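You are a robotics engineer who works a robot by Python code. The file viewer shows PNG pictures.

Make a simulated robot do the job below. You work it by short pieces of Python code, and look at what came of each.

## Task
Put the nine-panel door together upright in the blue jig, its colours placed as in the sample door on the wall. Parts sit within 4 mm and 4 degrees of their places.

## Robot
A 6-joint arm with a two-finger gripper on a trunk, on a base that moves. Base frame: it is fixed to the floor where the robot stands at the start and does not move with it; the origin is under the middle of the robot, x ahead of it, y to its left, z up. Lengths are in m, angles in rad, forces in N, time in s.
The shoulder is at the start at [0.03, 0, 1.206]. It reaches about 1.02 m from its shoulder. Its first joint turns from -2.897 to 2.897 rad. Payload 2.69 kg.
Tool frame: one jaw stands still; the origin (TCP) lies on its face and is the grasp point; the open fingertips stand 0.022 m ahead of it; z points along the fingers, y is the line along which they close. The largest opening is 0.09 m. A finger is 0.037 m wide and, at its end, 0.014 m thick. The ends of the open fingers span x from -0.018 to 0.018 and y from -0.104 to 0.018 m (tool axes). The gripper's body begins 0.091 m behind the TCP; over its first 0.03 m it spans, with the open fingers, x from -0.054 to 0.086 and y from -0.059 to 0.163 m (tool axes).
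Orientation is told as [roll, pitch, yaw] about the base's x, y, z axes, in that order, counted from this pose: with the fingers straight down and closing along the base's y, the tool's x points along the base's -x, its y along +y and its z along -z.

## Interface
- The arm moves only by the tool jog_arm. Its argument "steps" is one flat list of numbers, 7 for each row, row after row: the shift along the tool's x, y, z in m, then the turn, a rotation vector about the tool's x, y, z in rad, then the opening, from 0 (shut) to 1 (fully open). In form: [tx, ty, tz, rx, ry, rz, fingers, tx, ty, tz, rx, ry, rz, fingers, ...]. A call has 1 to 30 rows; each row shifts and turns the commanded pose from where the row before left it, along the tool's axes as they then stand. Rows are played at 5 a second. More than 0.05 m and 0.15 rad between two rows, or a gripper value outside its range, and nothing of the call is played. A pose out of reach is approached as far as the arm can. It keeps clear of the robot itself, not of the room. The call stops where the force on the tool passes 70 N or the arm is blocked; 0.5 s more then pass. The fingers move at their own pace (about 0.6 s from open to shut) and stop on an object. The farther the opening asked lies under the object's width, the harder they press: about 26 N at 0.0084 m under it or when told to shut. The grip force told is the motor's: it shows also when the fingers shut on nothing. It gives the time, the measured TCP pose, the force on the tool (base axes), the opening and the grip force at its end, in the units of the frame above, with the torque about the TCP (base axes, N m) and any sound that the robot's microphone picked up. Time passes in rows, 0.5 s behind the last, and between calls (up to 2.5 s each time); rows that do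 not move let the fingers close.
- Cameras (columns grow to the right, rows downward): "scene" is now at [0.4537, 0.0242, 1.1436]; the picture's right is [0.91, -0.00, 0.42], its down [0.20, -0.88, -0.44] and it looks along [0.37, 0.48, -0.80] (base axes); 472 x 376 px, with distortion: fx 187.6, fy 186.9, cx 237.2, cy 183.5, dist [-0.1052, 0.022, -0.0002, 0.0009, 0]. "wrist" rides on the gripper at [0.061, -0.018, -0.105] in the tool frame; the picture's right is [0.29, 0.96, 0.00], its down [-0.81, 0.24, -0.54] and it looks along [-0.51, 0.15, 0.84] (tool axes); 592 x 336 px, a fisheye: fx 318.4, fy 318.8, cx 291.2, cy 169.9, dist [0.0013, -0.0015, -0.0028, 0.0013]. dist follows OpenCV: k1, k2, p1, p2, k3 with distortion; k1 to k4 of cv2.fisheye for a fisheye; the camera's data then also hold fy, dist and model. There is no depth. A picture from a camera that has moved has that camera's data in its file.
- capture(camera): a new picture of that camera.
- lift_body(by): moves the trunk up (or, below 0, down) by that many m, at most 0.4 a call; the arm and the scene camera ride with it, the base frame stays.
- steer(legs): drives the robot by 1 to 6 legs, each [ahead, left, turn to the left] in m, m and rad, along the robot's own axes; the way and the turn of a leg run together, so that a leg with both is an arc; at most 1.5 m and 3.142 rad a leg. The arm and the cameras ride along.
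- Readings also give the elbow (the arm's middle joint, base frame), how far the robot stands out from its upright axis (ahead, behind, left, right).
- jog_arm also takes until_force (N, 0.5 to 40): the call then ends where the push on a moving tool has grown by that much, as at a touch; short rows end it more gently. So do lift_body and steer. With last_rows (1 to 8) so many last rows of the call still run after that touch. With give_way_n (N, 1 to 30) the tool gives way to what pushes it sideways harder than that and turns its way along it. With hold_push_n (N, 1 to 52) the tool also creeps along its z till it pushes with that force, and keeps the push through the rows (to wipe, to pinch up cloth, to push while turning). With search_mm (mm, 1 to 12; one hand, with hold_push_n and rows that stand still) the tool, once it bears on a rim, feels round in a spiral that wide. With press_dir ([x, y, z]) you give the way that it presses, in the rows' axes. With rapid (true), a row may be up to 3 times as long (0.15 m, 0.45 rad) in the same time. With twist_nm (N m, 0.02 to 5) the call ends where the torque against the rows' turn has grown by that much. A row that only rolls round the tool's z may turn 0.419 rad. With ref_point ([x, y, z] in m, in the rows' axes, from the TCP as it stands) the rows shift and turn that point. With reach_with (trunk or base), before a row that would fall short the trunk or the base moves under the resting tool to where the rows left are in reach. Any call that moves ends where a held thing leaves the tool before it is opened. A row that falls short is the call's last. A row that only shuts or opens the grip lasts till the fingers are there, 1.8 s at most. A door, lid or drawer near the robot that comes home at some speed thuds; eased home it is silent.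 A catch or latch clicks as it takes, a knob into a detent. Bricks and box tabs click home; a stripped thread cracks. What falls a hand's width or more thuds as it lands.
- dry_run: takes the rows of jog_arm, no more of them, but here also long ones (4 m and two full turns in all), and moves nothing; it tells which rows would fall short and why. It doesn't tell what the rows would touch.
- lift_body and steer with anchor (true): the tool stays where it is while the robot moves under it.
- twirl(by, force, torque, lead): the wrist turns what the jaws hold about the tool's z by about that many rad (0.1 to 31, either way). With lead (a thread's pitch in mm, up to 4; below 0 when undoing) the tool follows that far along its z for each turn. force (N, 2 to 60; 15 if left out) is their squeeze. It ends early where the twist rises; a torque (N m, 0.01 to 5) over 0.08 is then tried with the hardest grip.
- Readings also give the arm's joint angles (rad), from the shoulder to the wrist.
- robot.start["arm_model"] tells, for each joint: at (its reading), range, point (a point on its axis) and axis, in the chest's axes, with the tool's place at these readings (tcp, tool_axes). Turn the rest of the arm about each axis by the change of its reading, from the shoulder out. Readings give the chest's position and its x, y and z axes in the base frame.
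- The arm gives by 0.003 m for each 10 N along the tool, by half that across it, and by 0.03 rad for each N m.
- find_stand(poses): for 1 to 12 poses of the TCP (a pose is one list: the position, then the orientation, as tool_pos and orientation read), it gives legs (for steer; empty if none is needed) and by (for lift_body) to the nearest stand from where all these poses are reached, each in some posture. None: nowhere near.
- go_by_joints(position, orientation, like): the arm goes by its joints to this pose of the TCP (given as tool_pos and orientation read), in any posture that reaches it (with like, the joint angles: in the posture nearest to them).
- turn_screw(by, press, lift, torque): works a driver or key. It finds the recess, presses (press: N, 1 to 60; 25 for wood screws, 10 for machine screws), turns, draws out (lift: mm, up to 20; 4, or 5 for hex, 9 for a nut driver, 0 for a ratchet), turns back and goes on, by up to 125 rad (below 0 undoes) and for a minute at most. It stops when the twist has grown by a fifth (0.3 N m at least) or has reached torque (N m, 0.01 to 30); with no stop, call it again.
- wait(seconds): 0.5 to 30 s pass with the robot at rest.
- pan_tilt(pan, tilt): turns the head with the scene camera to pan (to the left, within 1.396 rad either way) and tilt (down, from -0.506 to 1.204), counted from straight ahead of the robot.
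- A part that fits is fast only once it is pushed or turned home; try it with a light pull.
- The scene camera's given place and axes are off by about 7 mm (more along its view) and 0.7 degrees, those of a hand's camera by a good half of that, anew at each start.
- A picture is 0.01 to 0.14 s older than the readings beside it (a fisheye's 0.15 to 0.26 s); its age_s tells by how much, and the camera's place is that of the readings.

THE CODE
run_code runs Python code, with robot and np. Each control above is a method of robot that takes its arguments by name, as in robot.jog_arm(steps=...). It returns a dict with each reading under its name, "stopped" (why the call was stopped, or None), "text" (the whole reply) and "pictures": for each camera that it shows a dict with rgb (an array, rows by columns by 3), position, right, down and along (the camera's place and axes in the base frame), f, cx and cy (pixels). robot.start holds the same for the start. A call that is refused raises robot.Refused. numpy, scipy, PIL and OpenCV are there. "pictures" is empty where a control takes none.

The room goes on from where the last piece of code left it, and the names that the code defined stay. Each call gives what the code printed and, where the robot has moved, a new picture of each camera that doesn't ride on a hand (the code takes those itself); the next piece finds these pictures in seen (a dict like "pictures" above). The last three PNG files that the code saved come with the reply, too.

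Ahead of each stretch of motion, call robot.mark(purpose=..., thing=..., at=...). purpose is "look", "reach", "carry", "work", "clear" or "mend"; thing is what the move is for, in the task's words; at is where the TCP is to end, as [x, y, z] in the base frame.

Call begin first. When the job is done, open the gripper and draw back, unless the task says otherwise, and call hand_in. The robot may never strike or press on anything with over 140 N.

Request:
begin()

```text
The code runs in /workdir/runs/start0.
time: 0.0
tool_pos: [0.4233, -0.1352, 1.0485]
orientation: [0.001, 0.001, 0.001]
wrist_force: [0.3, -0.4, -0.4]
wrist_torque: [0.02, 0.03, 0.01]
opening: 0.0901
grip_force: 0.0
joint angles: [0.332, 0.335, 0.0, 2.217, 0.0, 0.59, -0.332]
elbow: [0.1911, -0.0539, 1.5769]
trunk travel left (down, up): [-0.275, 0.265]
robot x, y, heading: [0.0001, 0.0018, -0.002]
stands out: [0.493, 0.27, 0.27, 0.27]
chest position: [0.0023, -0.0005, 1.2061]
chest axes: [[1.0, 0.0, -0.0023], [0.0, 1.0, 0.0007], [0.0023, -0.0007, 1.0]]
head pan, tilt: [-0.435, -0.499]
at 0 s; pictures: scene
```

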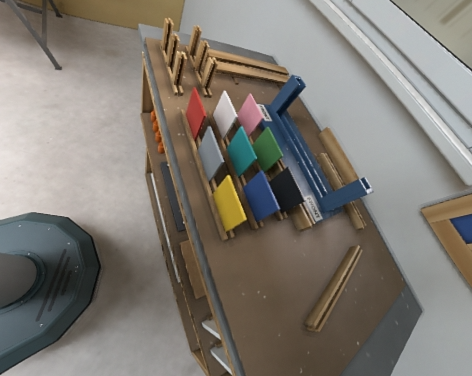

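```python
import pprint
from PIL import Image
s=robot.start
for k,v in s.items():
    if k!='pictures':
        print(k, v)
for k,p in s['pictures'].items():
    print(k,{a:(b if a!='rgb' else b.shape) for a,b in p.items()})
im=Image.fromarray(s['pictures']['scene']['rgb'])
im.resize((472*3,376*3),Image.LANCZOS).save('s0.png')
print([m for m in dir(robot) if not m.startswith('_')])
w=robot.capture(camera='wrist')
print(w['text'])
p=w['pictures']['wrist']
print({a:(b if a!='rgb' else b.shape) for a,b in p.items()})
Image.fromarray(p['rgb']).resize((592*2,336*2),Image.LANCZOS).save('w0.png')
```

```text
stopped None
text time: 0.0
tool_pos: [0.4233, -0.1352, 1.0485]
orientation: [0.001, 0.001, 0.001]
wrist_force: [0.3, -0.4, -0.4]
wrist_torque: [0.02, 0.03, 0.01]
opening: 0.0901
grip_force: 0.0
joint angles: [0.332, 0.335, 0.0, 2.217, 0.0, 0.59, -0.332]
elbow: [0.1911, -0.0539, 1.5769]
trunk travel left (down, up): [-0.275, 0.265]
robot x, y, heading: [0.0001, 0.0018, -0.002]
stands out: [0.493, 0.27, 0.27, 0.27]
chest position: [0.0023, -0.0005, 1.2061]
chest axes: [[1.0, 0.0, -0.0023], [0.0, 1.0, 0.0007], [0.0023, -0.0007, 1.0]]
head pan, tilt: [-0.435, -0.499]
time 0.0
tool_pos [0.4233, -0.1352, 1.0485]
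orientation [0.001, 0.001, 0.001]
wrist_force [0.3, -0.4, -0.4]
wrist_torque [0.02, 0.03, 0.01]
opening 0.0901
grip_force 0.0
joint angles [0.332, 0.335, 0.0, 2.217, 0.0, 0.59, -0.332]
elbow [0.1911, -0.0539, 1.5769]
trunk travel left (down, up) [-0.275, 0.265]
robot x, y, heading [0.0001, 0.0018, -0.002]
stands out [0.493, 0.27, 0.27, 0.27]
chest position [0.0023, -0.0005, 1.2061]
chest axes [[1.0, 0.0, -0.0023], [0.0, 1.0, 0.0007], [0.0023, -0.0007, 1.0]]
head pan, tilt [-0.435, -0.499]
arm_model {'at': [0.33144, 0.33475, 0.0, 2.21622, 0.00052, 0.5894, -0.33196], 'range': [[-2.86234, 2.86234], [-1.46608, 2.05949], [0.0, 0.0], [0.03491, 2.56563], [-2.86234, 2.86234], [-2.00713, 2.00713], [-3.00197, 3.00197]], 'point': [[0.0276, 0.0007, -0.1724], [0.0272, 0.0008, 0.0007], [0.0647, -0.0121, 0.1158], [0.1876, -0.0544, 0.3712], [0.282, -0.0869, 0.294], [0.4165, -0.1332, 0.0829], [0.4168, -0.1332, 0.0129]], 'axis': [[0.0023, -0.0007, -1.0], [0.3254, 0.9456, 0.0001], [0.0, 0.0, 0.0], [0.3254, 0.9456, 0.0001], [0.5285, -0.1818, -0.8292], [0.3258, 0.9454, 0.0004], [0.0037, -0.0008, -1.0]], 'slides': [False, False, False, False, False, False, False], 'tcp': [0.4174, -0.1333, -0.1551], 'tool_axes': [[-1.0, 0.0, -0.0037], [0.0, 1.0, -0.0008], [0.0037, -0.0008, -1.0]]}
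scene {'position': array([0.4537, 0.0242, 1.1436]), 'right': array([ 9.074e-01, -2.000e-04,  4.203e-01]), 'down': array([ 0.2015, -0.8773, -0.4355]), 'along': array([ 0.3689,  0.4799, -0.796 ]), 'f': 187.6, 'cx': 237.2, 'cy': 183.5, 'fy': 186.9, 'dist': array([-0.1052,  0.022 , -0.0002,  0.0009,  0.    ]), 'model': 'radial', 'age_s': 0.028, 'rgb': (376, 472, 3)}
wrist {'position': array([ 0.3617, -0.1536,  1.1541]), 'right': array([-0.2884,  0.9575,  0.0016]), 'down': array([0.8086, 0.2426, 0.536 ]), 'along': array([ 0.5129,  0.1559, -0.8442]), 'f': 318.4, 'cx': 291.2, 'cy': 169.9, 'fy': 318.8, 'dist': array([ 0.0013, -0.0015, -0.0028,  0.0013]), 'model': 'fisheye', 'age_s': 0.156, 'rgb': (336, 592, 3)}
['Refused', 'start']
taken
{'position': array([ 0.3617, -0.1536,  1.1541]), 'right': array([-0.2884,  0.9575,  0.0016]), 'down': array([0.8086, 0.2426, 0.536 ]), 'along': array([ 0.5129,  0.1559, -0.8442]), 'f': 318.4, 'cx': 291.2, 'cy': 169.9, 'fy': 318.8, 'dist': array([ 0.0013, -0.0015, -0.0028,  0.0013]), 'model': 'fisheye', 'age_s': 0.156, 'rgb': (336, 592, 3)}
at 0 s; pictures: s0.png, w0.png
```

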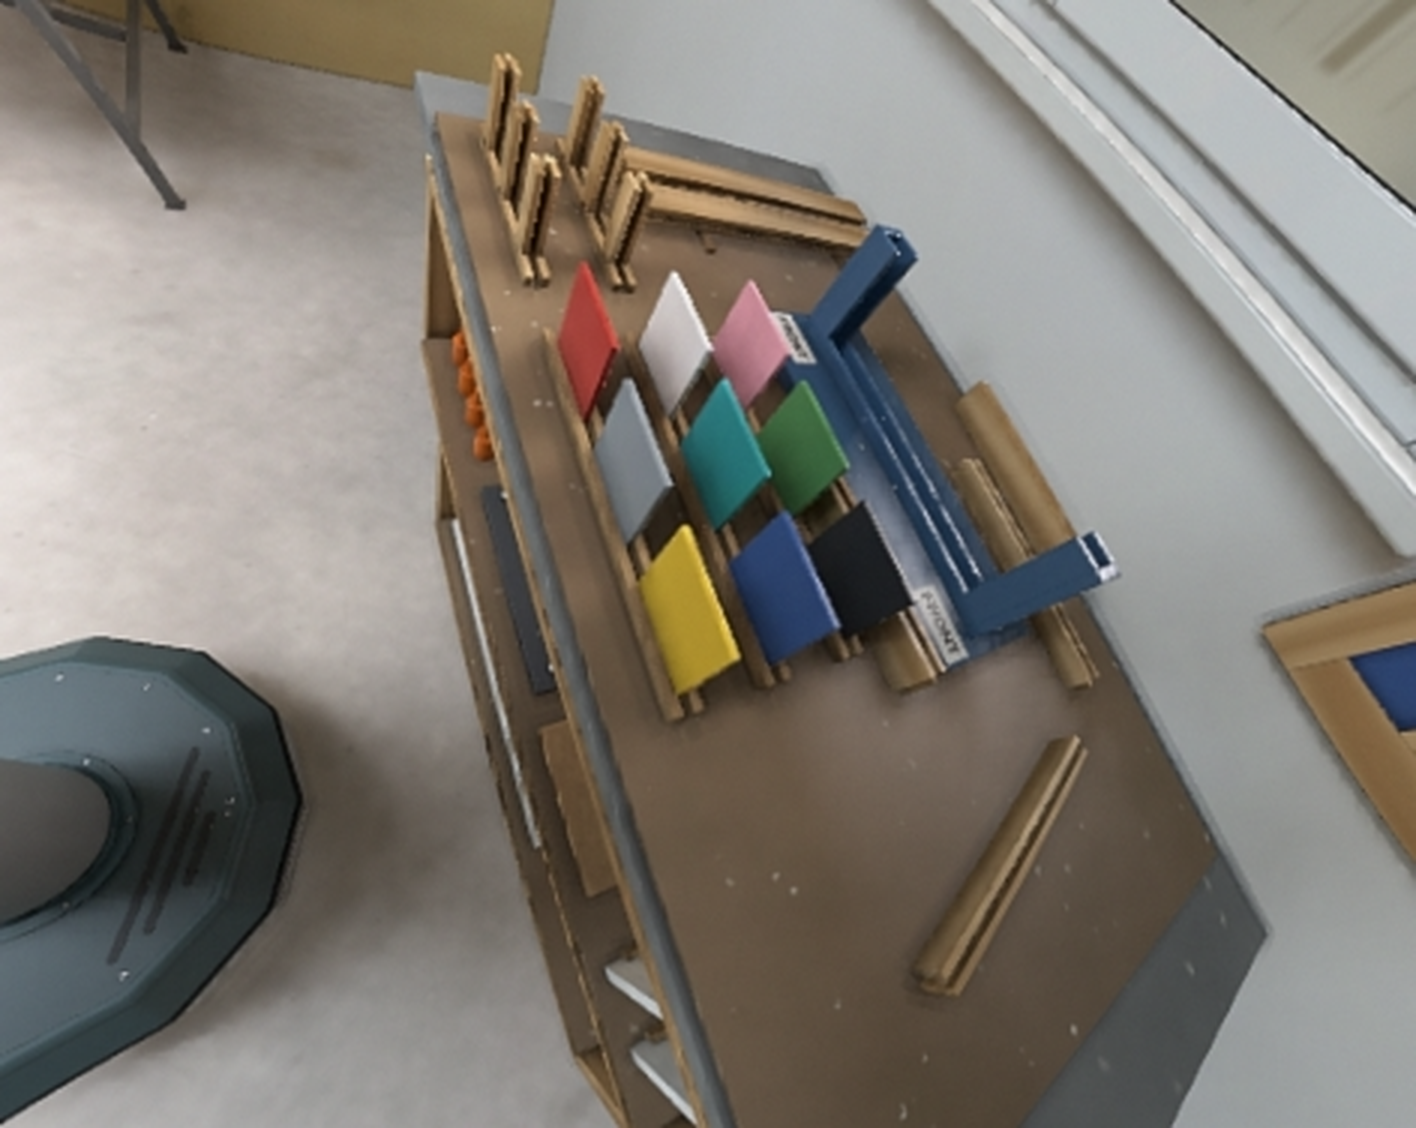

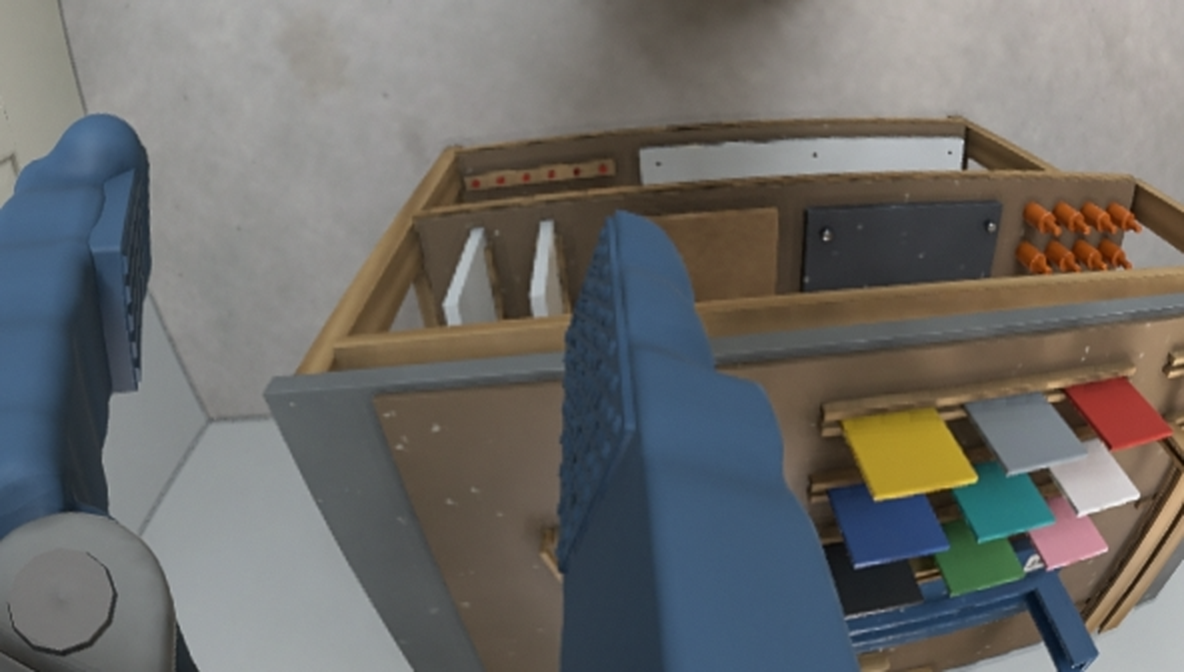

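```python
import cv2, pickle, os
from scipy.spatial.transform import Rotation as Rot
from scipy.optimize import least_squares
np.set_printoptions(precision=4, suppress=True, linewidth=160)
def camR(p):
    M=np.array([p['right'],p['down'],p['along']],float)
    U,S,Vt=np.linalg.svd(M); return U@Vt   # rows = cam axes in base
def proj(p,X):
    X=np.atleast_2d(np.asarray(X,float)); Xc=(X-p['position'])@camR(p).T
    d=np.asarray(p['dist'],float)
    if p['model']=='fisheye':
        r=np.hypot(Xc[:,0],Xc[:,1]); th=np.arctan2(r,Xc[:,2])
        thd=th*(1+d[0]*th**2+d[1]*th**4+d[2]*th**6+d[3]*th**8)
        sc=np.where(r>1e-12,thd/np.maximum(r,1e-12),0)
        u=p['f']*Xc[:,0]*sc+p['cx']; v=p['fy']*Xc[:,1]*sc+p['cy']
        bad=th>1.45
    else:
        z=np.maximum(Xc[:,2],1e-6); x=Xc[:,0]/z; y=Xc[:,1]/z; r2=x*x+y*y
        k=1+d[0]*r2+d[1]*r2**2+d[4]*r2**3
        xd=x*k+2*d[2]*x*y+d[3]*(r2+2*x*x); yd=y*k+d[2]*(r2+2*y*y)+2*d[3]*x*y
        u=p['f']*xd+p['cx']; v=p['fy']*yd+p['cy']
        bad=(Xc[:,2]<1e-3)|(r2>6)
    u=np.where(bad,-1e4,u); v=np.where(bad,-1e4,v)
    return np.stack([u,v],1)
def ray(p,uv):
    uv=np.atleast_2d(np.asarray(uv,float)); d=np.asarray(p['dist'],float)
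    xd=(uv[:,0]-p['cx'])/p['f']; yd=(uv[:,1]-p['cy'])/p['fy']
    if p['model']=='fisheye':
        thd=np.hypot(xd,yd); th=thd.copy()
        for _ in range(20):
            th=thd/(1+d[0]*th**2+d[1]*th**4+d[2]*th**6+d[3]*th**8)
        s=np.sin(th)/np.maximum(thd,1e-12)
        D=np.stack([xd*s,yd*s,np.cos(th)],1)
    else:
        x=xd.copy(); y=yd.copy()
        for _ in range(60):
            r2=x*x+y*y; k=1+d[0]*r2+d[1]*r2**2+d[4]*r2**3
            x=(xd-(2*d[2]*x*y+d[3]*(r2+2*x*x)))/k; y=(yd-(d[2]*(r2+2*y*y)+2*d[3]*x*y))/k
        D=np.stack([x,y,np.ones_like(x)],1); D/=np.linalg.norm(D,axis=1)[:,None]
    return D@camR(p)
def onplane(p,uv,val,ax=2):
    D=ray(p,uv); t=(val-p['position'][ax])/D[:,ax]
    return p['position']+D*t[:,None]
def tri(obs):
    A=np.zeros((3,3)); b=np.zeros(3)
    for p,uv in obs:
        d=ray(p,uv)[0]; M=np.eye(3)-np.outer(d,d); A+=M; b+=M@p['position']
    X=np.linalg.solve(A,b)
    return X,[np.round(proj(p,X)[0]-np.array(uv),1) for p,uv in obs]
def virt(p,look,up=(0,0,1),f=600,W=1200,H=900):
    # virtual pinhole view from same position looking at 'look'
    a=np.array(look,float)-p['position']; a/=np.linalg.norm(a)
    r=np.cross(a,up); r/=np.linalg.norm(r); dn=np.cross(a,r)
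    q=dict(position=p['position'],right=r,down=dn,along=a,f=f,fy=f,cx=W/2,cy=H/2,dist=np.zeros(5),model='radial')
    uu,vv=np.meshgrid(np.arange(W),np.arange(H))
    D=((uu-W/2)/f)[...,None]*r+((vv-H/2)/f)[...,None]*dn+a
    m=proj(p,p['position']+D.reshape(-1,3)).reshape(H,W,2).astype(np.float32)
    q['rgb']=cv2.remap(p['rgb'],m[...,0],m[...,1],cv2.INTER_CUBIC)
    return q
def save(a,name,scale=1):
    if isinstance(a,dict): a=a['rgb']
    if scale!=1: a=cv2.resize(a,None,fx=scale,fy=scale,interpolation=cv2.INTER_CUBIC)
    Image.fromarray(a).save(name)
S0=robot.start['pictures']['scene']; W0=robot.start['pictures']['wrist']
def up(u,v,s): return ((u+.5)/s-.5,(v+.5)/s-.5)
pts={'yellow top R':((738,657),(874,498)),'yellow top L':((688,525),(976,482)),'red top L':((585,263),(1172,434)),'blue top R':((840,625),(858,566)),'pink top L':((752,280),(1108,550)),'mat corner':((None),None)}
for k,(a,b) in pts.items():
    if a is None: continue
    print(k,tri([(S0,up(*a,3)),(W0,up(*b,2))]))
save(virt(S0,[0.7,0.1,0.8],up=(1,0,0),f=550),'v.png')
```

```text
yellow top R (array([0.5893, 0.1191, 0.8838]), [array([0.1, 0. ]), array([ 0.1, -0.1])])
yellow top L (array([0.5569, 0.1924, 0.8875]), [array([0., 0.]), array([ 0., -0.])])
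red top L (array([0.4712, 0.3903, 0.8886]), [array([-0.4, -0.7]), array([-0.8,  0.2])])
blue top R (array([0.6546, 0.1467, 0.8891]), [array([-0.7, -0.2]), array([-0.5,  0.7])])
pink top L (array([0.6078, 0.4503, 0.8883]), [array([-0.3, -0.4]), array([-0.5,  0.3])])
at 0 s; pictures: v.png
```

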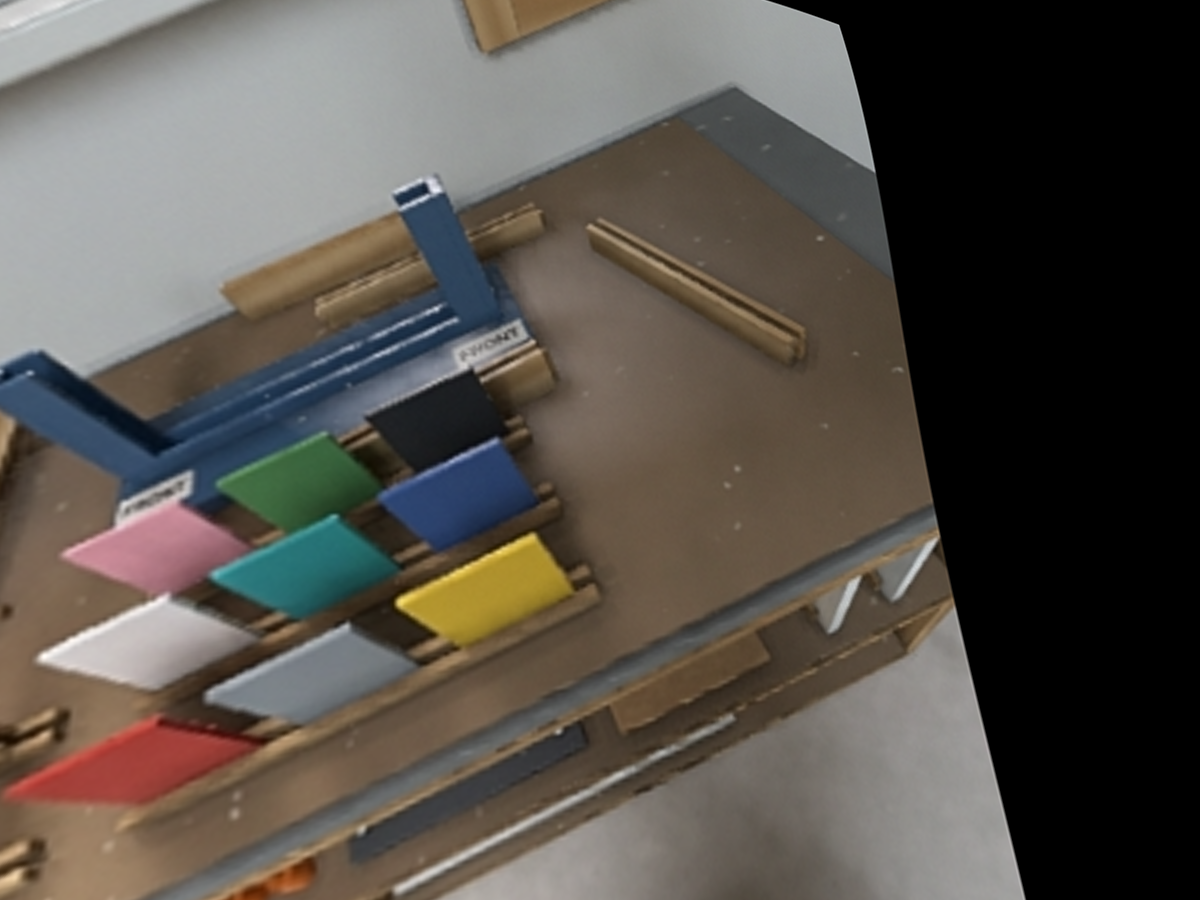

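```python
pts={'yellow bot R':((678,693),(843,420)),'rack1 R end':((672,718),(822,408)),'red bot L':((556,333),(1130,378)),'post L top':((885,228),(1090,660))}
for k,(a,b) in pts.items():
    print(k,tri([(S0,up(*a,3)),(W0,up(*b,2))]))
def ortho(p,z,x0,x1,y0,y1,res=0.001,T=None):
    xs=np.arange(x1,x0,-res); ys=np.arange(y1,y0,-res)
    Y,X=np.meshgrid(ys,xs)
    P=np.stack([X,Y,np.full_like(X,z)],-1).reshape(-1,3)
    if T is not None: P=T(P)
    m=proj(p,P).reshape(X.shape+(2,)).astype(np.float32)
    im=cv2.remap(p['rgb'],m[...,0],m[...,1],cv2.INTER_CUBIC).copy()
    for gx in np.arange(np.ceil(x0*10)/10,x1,0.1):
        r=int(round((x1-gx)/res)); cv2.line(im,(0,r),(im.shape[1],r),(255,255,0),1); cv2.putText(im,'%.1f'%gx,(2,r-2),0,0.45,(255,255,0),1)
    for gy in np.arange(np.ceil(y0*10)/10,y1,0.1):
        c=int(round((y1-gy)/res)); cv2.line(im,(c,0),(c,im.shape[0]),(255,255,0),1); cv2.putText(im,'%.1f'%gy,(c+2,12),0,0.45,(255,255,0),1)
    return im
save(ortho(S0,0.80,0.2,1.3,-0.4,1.0,0.00125),'o.png')
save(ortho(W0,0.80,0.2,1.3,-0.4,1.0,0.00125),'o2.png')
```

```text
yellow bot R (array([0.5836, 0.1166, 0.809 ]), [array([-0.3, -0.2]), array([-0.3,  0.3])])
rack1 R end (array([0.5852, 0.1029, 0.7964]), [array([-0.1, -0. ]), array([-0.1,  0.1])])
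red bot L (array([0.4659, 0.3956, 0.8126]), [array([-0.3, -0.4]), array([-0.5,  0.2])])
post L top (array([0.7329, 0.5465, 0.9369]), [array([0.2, 0.2]), array([ 0.3, -0.2])])
at 0 s; pictures: o.png, o2.png
```

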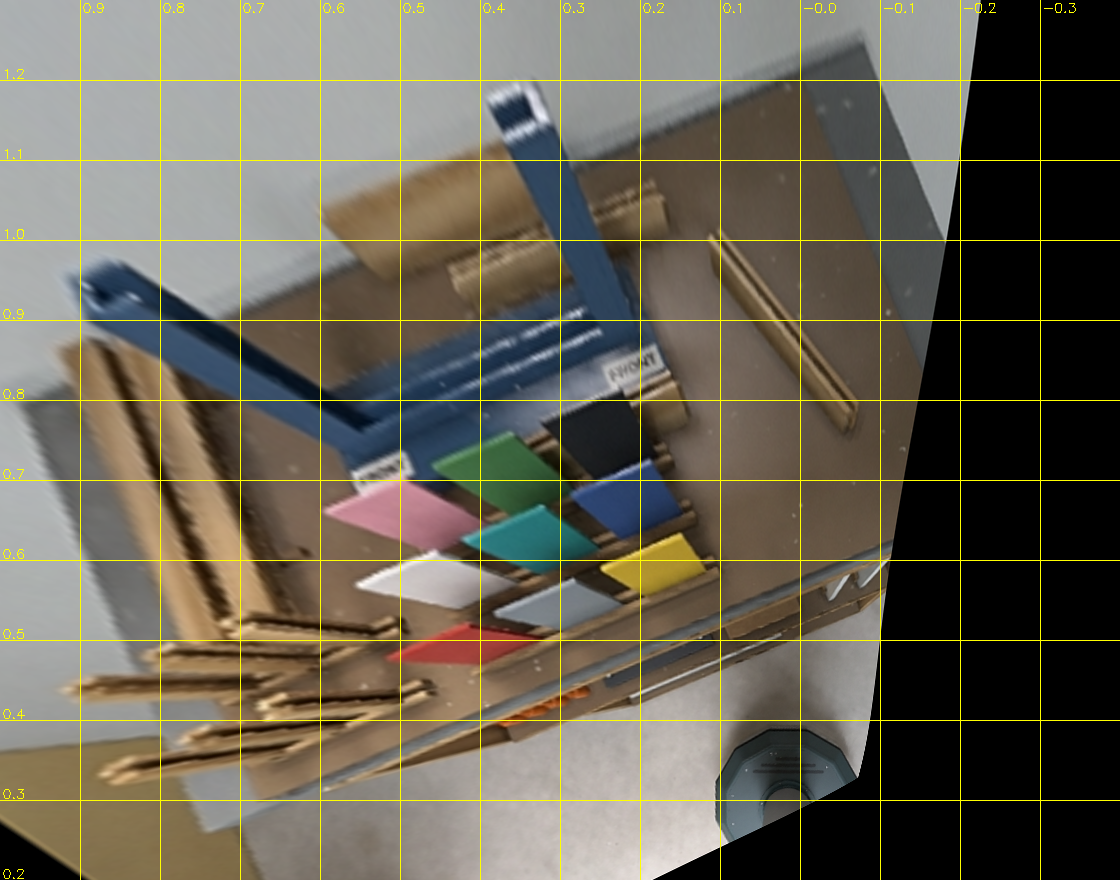

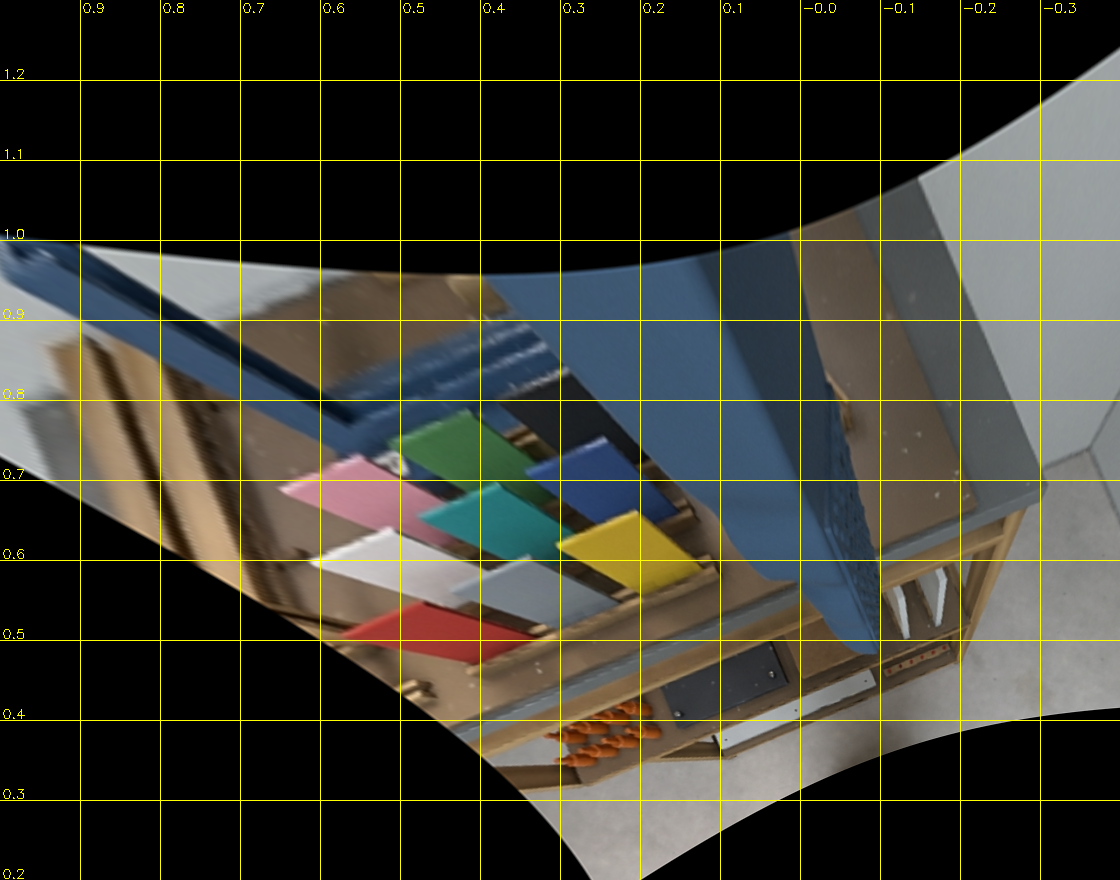

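```python
yaw0=np.arctan2(0.399,0.917)
def Rz(a): return Rot.from_rotvec([0,0,a]).as_matrix()
RT=Rz(yaw0)
def T2B(P): return np.asarray(P,float)@RT.T
def B2T(P): return np.asarray(P,float)@RT
def onplaneT(p,uv,val,ax):
    D=B2T(ray(p,uv)); o=B2T(p['position']); t=(val-o[ax])/D[:,ax]
    return o+D*t[:,None]
print(onplaneT(S0,[up(1266,936,3),up(820,168,3),up(415,72,3)],0.797,2))
print(onplaneT(S0,[up(1264,628,3),up(1415,570,3),up(1415,880,3),up(1352,657,3)],1.11,0))
c=onplaneT(S0,[up(1264,628,3)],1.11,0)[0]
corn=T2B([c,c+[0,-0.34,0],c+[0,-0.34,0.36],c+[0,0,0.36]])
for dp in [-0.3,-0.5,-0.7,-0.95,0.4]:
  for dz in [0,0.25]:
    R=Rz(dp); q=dict(S0); 
    for k in ['right','down','along']: q[k]=R@S0[k]
    q['position']=S0['position']+[0,0,dz]
    a=proj(q,corn).round()
    q['position']=R@S0['position']+[0,0,dz]
    print(dp,dz,a.tolist(),proj(q,corn).round().tolist())
```

```text
[[ 1.1149 -0.5734  0.797 ]
 [ 1.1365  0.5889  0.797 ]
 [ 0.5345  0.5801  0.797 ]]
[[ 1.11   -0.2715  0.9441]
 [ 1.11   -0.2609  1.0562]
 [ 1.11   -0.5066  0.9342]
 [ 1.11   -0.3161  0.9893]]
-0.3 0 [[382.0, 148.0], [451.0, 236.0], [-10000.0, -10000.0], [-10000.0, -10000.0]] [[363.0, 116.0], [427.0, 195.0], [-10000.0, -10000.0], [584.0, -48.0]]
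-0.3 0.25 [[323.0, 183.0], [374.0, 250.0], [513.0, 227.0], [420.0, 126.0]] [[311.0, 155.0], [361.0, 218.0], [473.0, 180.0], [394.0, 91.0]]
-0.5 0 [[354.0, 114.0], [423.0, 187.0], [-10000.0, -10000.0], [602.0, -78.0]] [[323.0, 68.0], [388.0, 133.0], [605.0, 6.0], [467.0, -101.0]]
-0.5 0.25 [[303.0, 156.0], [357.0, 212.0], [466.0, 172.0], [387.0, 88.0]] [[283.0, 115.0], [335.0, 166.0], [420.0, 113.0], [348.0, 40.0]]
-0.7 0 [[325.0, 84.0], [395.0, 147.0], [669.0, 9.0], [524.0, -132.0]] [[282.0, 28.0], [348.0, 83.0], [482.0, -45.0], [394.0, -180.0]]
-0.7 0.25 [[280.0, 132.0], [339.0, 178.0], [430.0, 127.0], [353.0, 53.0]] [[251.0, 81.0], [306.0, 124.0], [373.0, 59.0], [301.0, -3.0]]
-0.95 0 [[283.0, 49.0], [359.0, 103.0], [533.0, -40.0], [464.0, -259.0]] [[226.0, -17.0], [297.0, 31.0], [393.0, -124.0], [-10000.0, -10000.0]]
-0.95 0.25 [[247.0, 106.0], [311.0, 142.0], [387.0, 79.0], [306.0, 13.0]] [[206.0, 44.0], [266.0, 79.0], [315.0, 4.0], [238.0, -56.0]]
0.4 0 [[485.0, 329.0], [-10000.0, -10000.0], [-10000.0, -10000.0], [-10000.0, -10000.0]] [[-10000.0, -10000.0], [-10000.0, -10000.0], [-10000.0, -10000.0], [-10000.0, -10000.0]]
0.4 0.25 [[369.0, 313.0], [438.0, 515.0], [-10000.0, -10000.0], [677.0, 385.0]] [[382.0, 387.0], [-10000.0, -10000.0], [-10000.0, -10000.0], [-10000.0, -10000.0]]
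at 0 s; pictures: none, as the robot has not moved
```

```python
PICS={'S0':S0,'W0':W0}
def show(r):
    print({k:r[k] for k in ['time','stopped','tool_pos','orientation','wrist_force','wrist_torque','opening','grip_force','joint angles','robot x, y, heading','trunk travel left (down, up)'] if k in r})
def cap(cam,name=None):
    p=robot.capture(camera=cam)['pictures'][cam]
    if name: PICS[name]=p
    return p
robot.mark(purpose='look',thing='sample door on the wall',at=[0.4233,-0.1352,1.27])
r=robot.lift_body(by=0.22); print(r['text'])
cap('scene','S1'); cap('wrist','W1')
r=robot.pan_tilt(pan=-1.0,tilt=-0.5); print(r['text'])
cap('scene','S2')
for k in ['S1','S2']: print({a:b for a,b in PICS[k].items() if a!='rgb'})
save(PICS['S1'],'a.png',3); save(PICS['S2'],'b.png',3); save(PICS['W1'],'c.png',2)
```

```text
time: 3.3
tool_pos: [0.4227, -0.1359, 1.2664]
orientation: [0.003, 0.001, 0.001]
wrist_force: [0.1, 0.7, -0.3]
wrist_torque: [0.0, 0.0, 0.0]
opening: 0.0901
grip_force: 0.1
joint angles: [0.333, 0.337, 0.0, 2.217, 0.002, 0.588, -0.333]
elbow: [0.1932, -0.0564, 1.7943]
trunk travel left (down, up): [-0.495, 0.045]
robot x, y, heading: [0.0001, 0.0018, -0.002]
stands out: [0.494, 0.27, 0.27, 0.27]
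chest position: [0.0029, -0.0018, 1.4259]
chest axes: [[1.0, 0.0, -0.0025], [0.0, 1.0, 0.0007], [0.0025, -0.0007, 1.0]]
head pan, tilt: [-0.435, -0.499]
time: 4.7
tool_pos: [0.4224, -0.1356, 1.2672]
orientation: [0.003, 0.001, 0.001]
wrist_force: [0.0, -0.8, 0.0]
wrist_torque: [0.02, -0.01, 0.01]
opening: 0.0901
grip_force: 0.0
joint angles: [0.332, 0.335, 0.0, 2.215, 0.002, 0.59, -0.333]
elbow: [0.1938, -0.0577, 1.7969]
trunk travel left (down, up): [-0.495, 0.045]
robot x, y, heading: [0.0001, 0.0018, -0.002]
stands out: [0.507, 0.27, 0.27, 0.27]
chest position: [0.0028, -0.0018, 1.426]
chest axes: [[1.0, 0.0, -0.0024], [0.0, 1.0, 0.0007], [0.0024, -0.0007, 1.0]]
head pan, tilt: [-1.0, -0.499]
{'position': array([0.4543, 0.0236, 1.3628]), 'right': array([ 0.9076, -0.0006,  0.4198]), 'down': array([ 0.2012, -0.877 , -0.4363]), 'along': array([ 0.3684,  0.4804, -0.7959]), 'f': 187.6, 'cx': 237.2, 'cy': 183.5, 'fy': 186.9, 'dist': array([-0.1052,  0.022 , -0.0002,  0.0009,  0.    ]), 'model': 'radial', 'age_s': 0.043}
{'position': array([0.4855, 0.0238, 1.3909]), 'right': array([ 0.5421, -0.001 ,  0.8403]), 'down': array([ 0.4029, -0.8773, -0.261 ]), 'along': array([ 0.7375,  0.48  , -0.4751]), 'f': 187.6, 'cx': 237.2, 'cy': 183.5, 'fy': 186.9, 'dist': array([-0.1052,  0.022 , -0.0002,  0.0009,  0.    ]), 'model': 'radial', 'age_s': 0.029}
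at 5 s; pictures: scene, a.png, b.png, c.png
```

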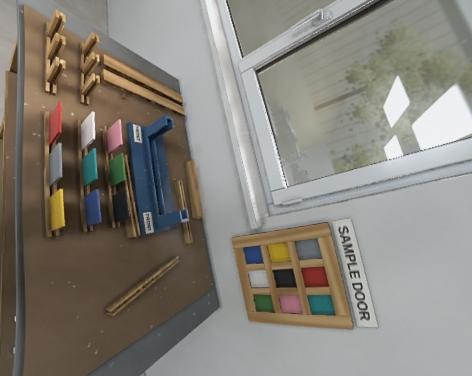

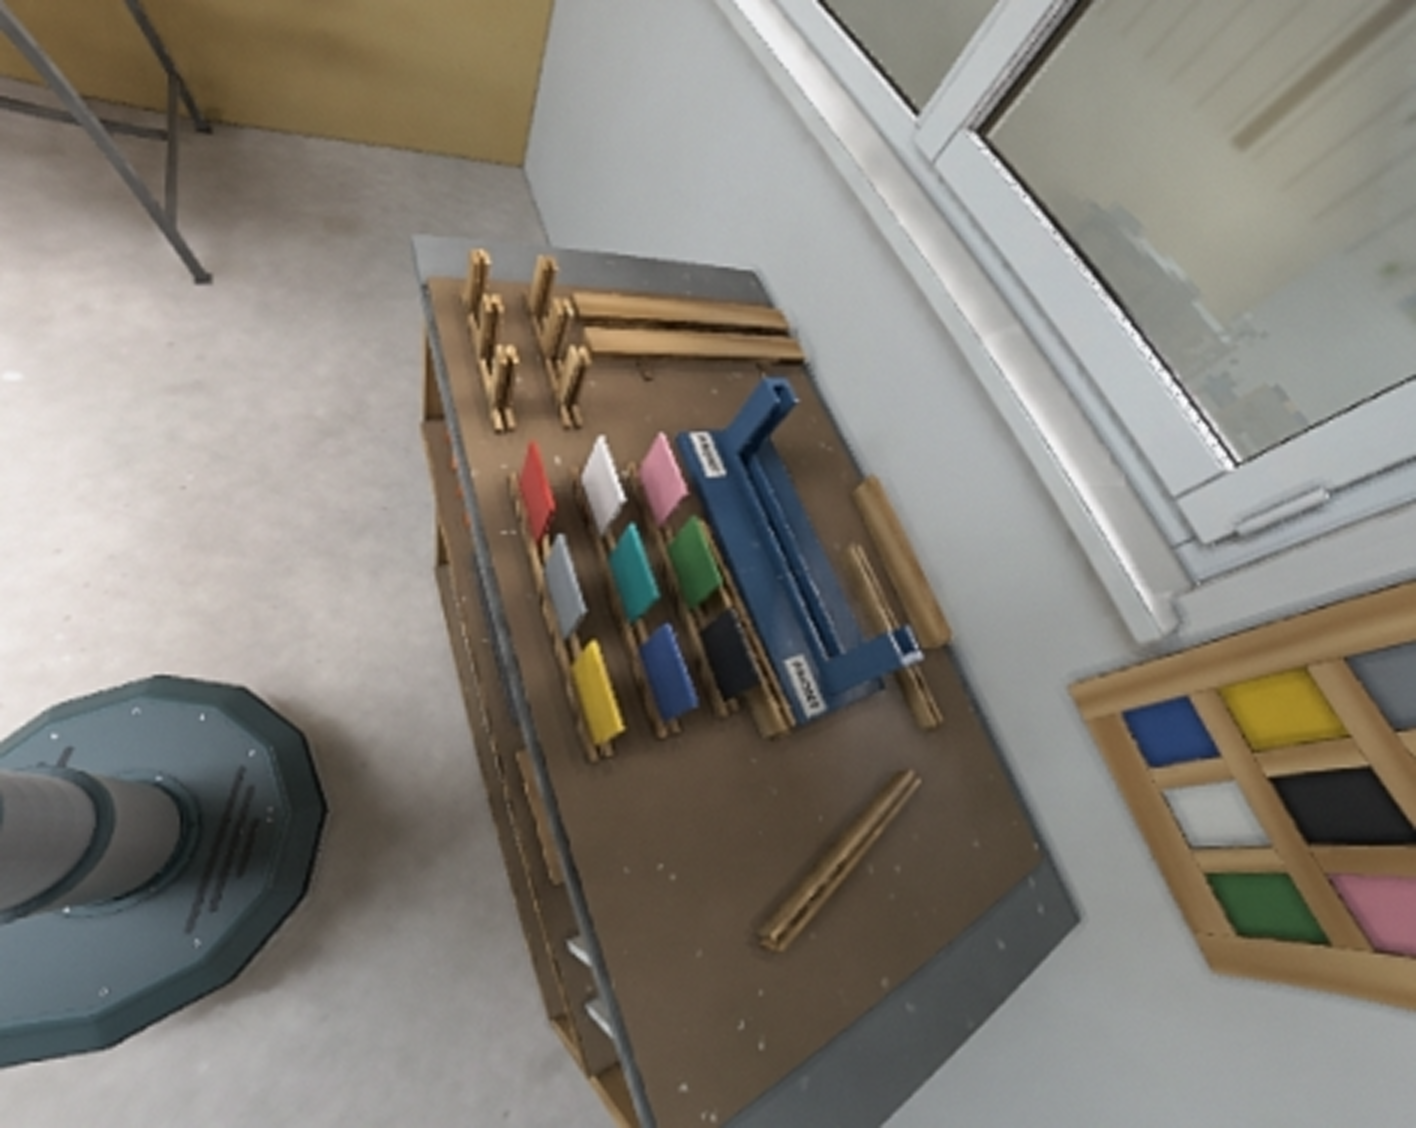

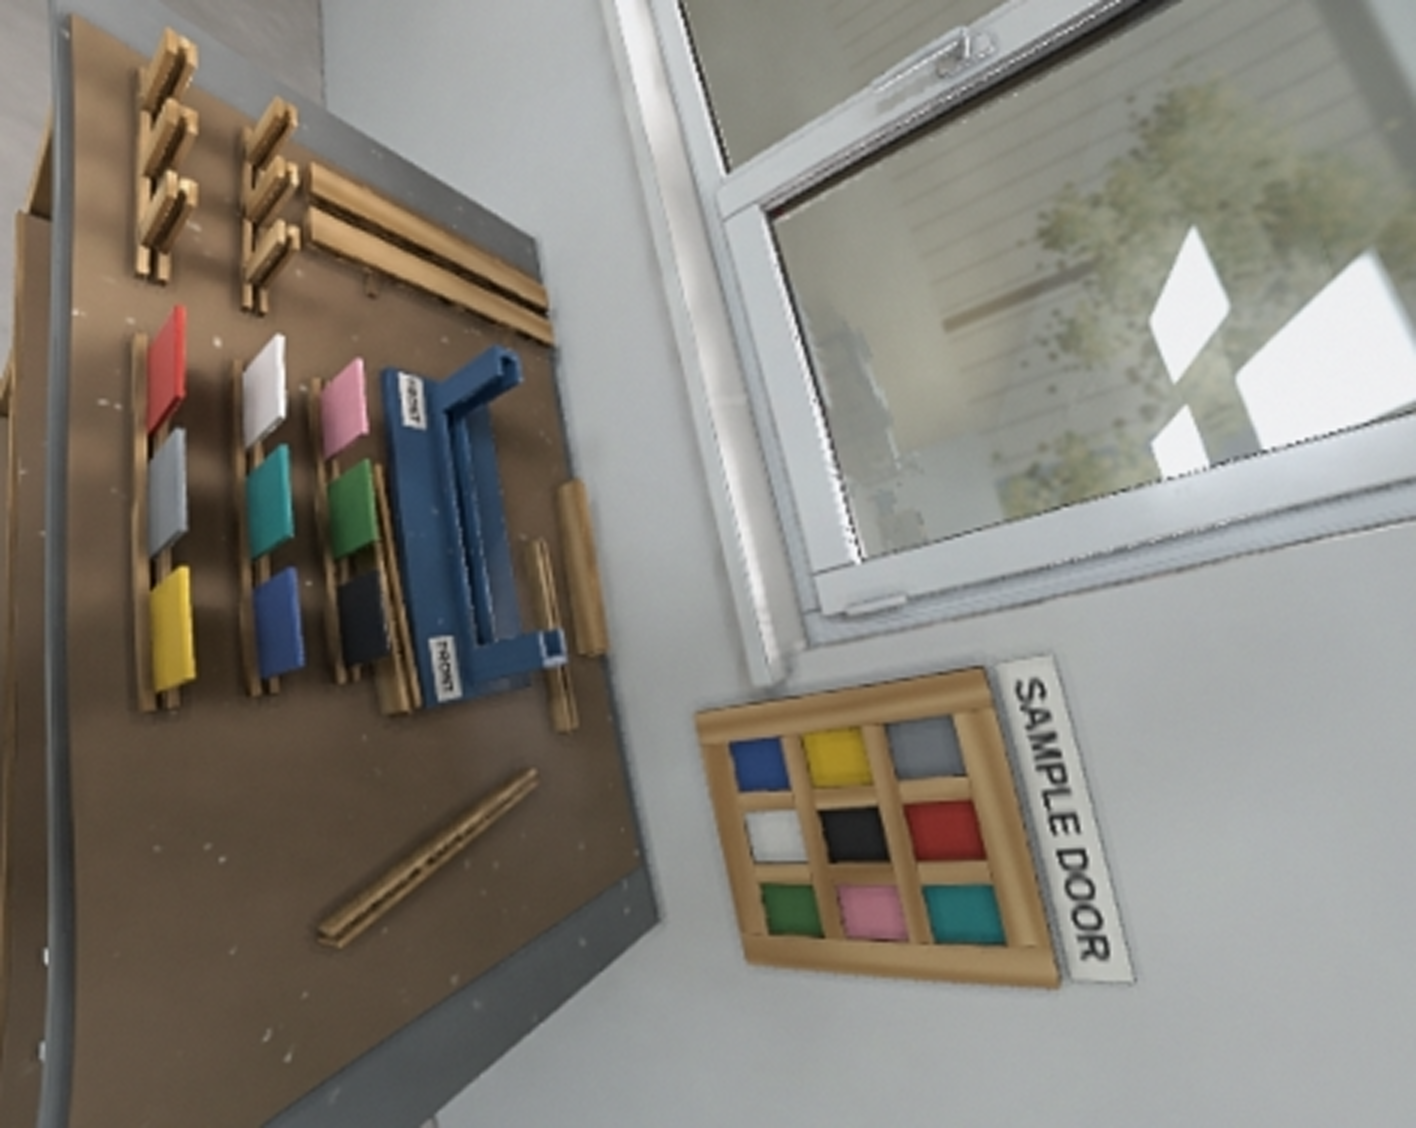

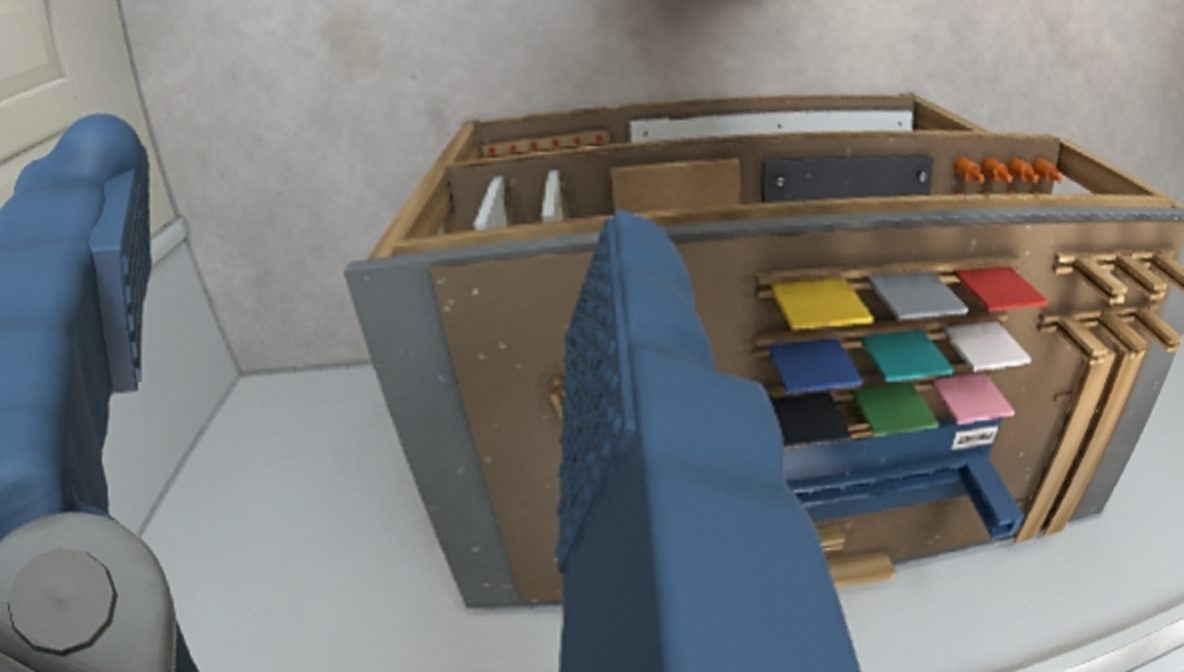

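```python
S1,S2,W1=PICS['S1'],PICS['S2'],PICS['W1']
for k,(a,b) in {'sample BL':((1070,686),(697,714)),'sample BR':((1213,970),(748,962)),'blue BL':((1124,712),(731,742)),'green TR':((1332,943),(824,938)),'table BR':((1080,917),(660,920))}.items():
    obs=[(S1,up(*a,3)),(S2,up(*b,3))]
    if k=='sample BL': obs.append((S0,up(1264,628,3)))
    if k=='blue BL': obs.append((S0,up(1352,657,3)))
    if k=='table BR': obs.append((S0,up(1266,936,3)))
    X,e=tri(obs); print(k,B2T(X),e)
def plane_img(p,ax,val,a0,a1,b0,b1,res,grid=0.05,col=(255,255,0)):
    # table frame; ax=2: rows X (a) high->low, cols Y (b) high->low ; ax=0: rows Z, cols Y ; ax=1: rows Z, cols X low->high
    A=np.arange(a1,a0,-res); Bv=np.arange(b1,b0,-res) if ax!=1 else np.arange(b0,b1,res)
    BB,AA=np.meshgrid(Bv,A); V=np.full_like(AA,val)
    P={2:[AA,BB,V],0:[V,BB,AA],1:[BB,V,AA]}[ax]
    P=T2B(np.stack(P,-1).reshape(-1,3))
    m=proj(p,P).reshape(AA.shape+(2,)).astype(np.float32)
    im=cv2.remap(p['rgb'],m[...,0],m[...,1],cv2.INTER_CUBIC).copy()
    if grid:
        ov=im.copy()
        for g in np.arange(np.ceil(a0/grid)*grid,a1,grid):
            r=int(round((a1-g)/res)); cv2.line(ov,(0,r),(im.shape[1],r),col,1); cv2.putText(im,'%.3g'%round(g,4),(2,r-2),0,0.45,col,1); cv2.putText(ov,'%.3g'%round(g,4),(2,r-2),0,0.45,col,1)
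        for g in np.arange(np.ceil(b0/grid)*grid,b1,grid):
            c=int(round(((b1-g) if ax!=1 else (g-b0))/res)); cv2.line(ov,(c,0),(c,im.shape[0]),col,1); cv2.putText(im,'%.3g'%round(g,4),(c+2,12),0,0.45,col,1); cv2.putText(ov,'%.3g'%round(g,4),(c+2,12),0,0.45,col,1)
        im=cv2.addWeighted(im,0.65,ov,0.35,0)
    return im
def capavg(cam,name=None,n=6):
    ps=[cap(cam) for _ in range(n)]
    p=dict(ps[-1]); p['rgb']=np.mean([q['rgb'].astype(float) for q in ps],0).round().astype(np.uint8)
    if name: PICS[name]=p
    return p
S2=capavg('scene','S2')
save(plane_img(S2,0,1.11,0.9,1.42,-0.65,-0.2,0.0005),'a.png')
save(plane_img(S2,2,0.82,0.5,1.16,-0.55,0.6,0.0008),'b.png')
save(plane_img(S1,2,0.82,0.5,1.16,-0.55,0.6,0.0008),'c.png')
```

```text
sample BL [ 1.1327 -0.275   0.9375] [array([-0.1, -0. ]), array([0.1, 0.1]), array([-0. , -0.1])]
sample BR [ 1.0789 -0.5936  0.9666] [array([-0.1, -0.3]), array([0. , 0.3])]
blue BL [ 1.129  -0.3199  0.9854] [array([-0.6, -0.2]), array([0.3, 0.4]), array([ 0. , -0.2])]
green TR [ 1.0472 -0.5335  1.0963] [array([0.1, 0.2]), array([-0. , -0.1])]
table BR [ 1.1365 -0.5819  0.7876] [array([-0.5,  0.5]), array([0.3, 0.5]), array([-0.3, -1.4])]
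at 5 s; pictures: a.png, b.png, c.png
```

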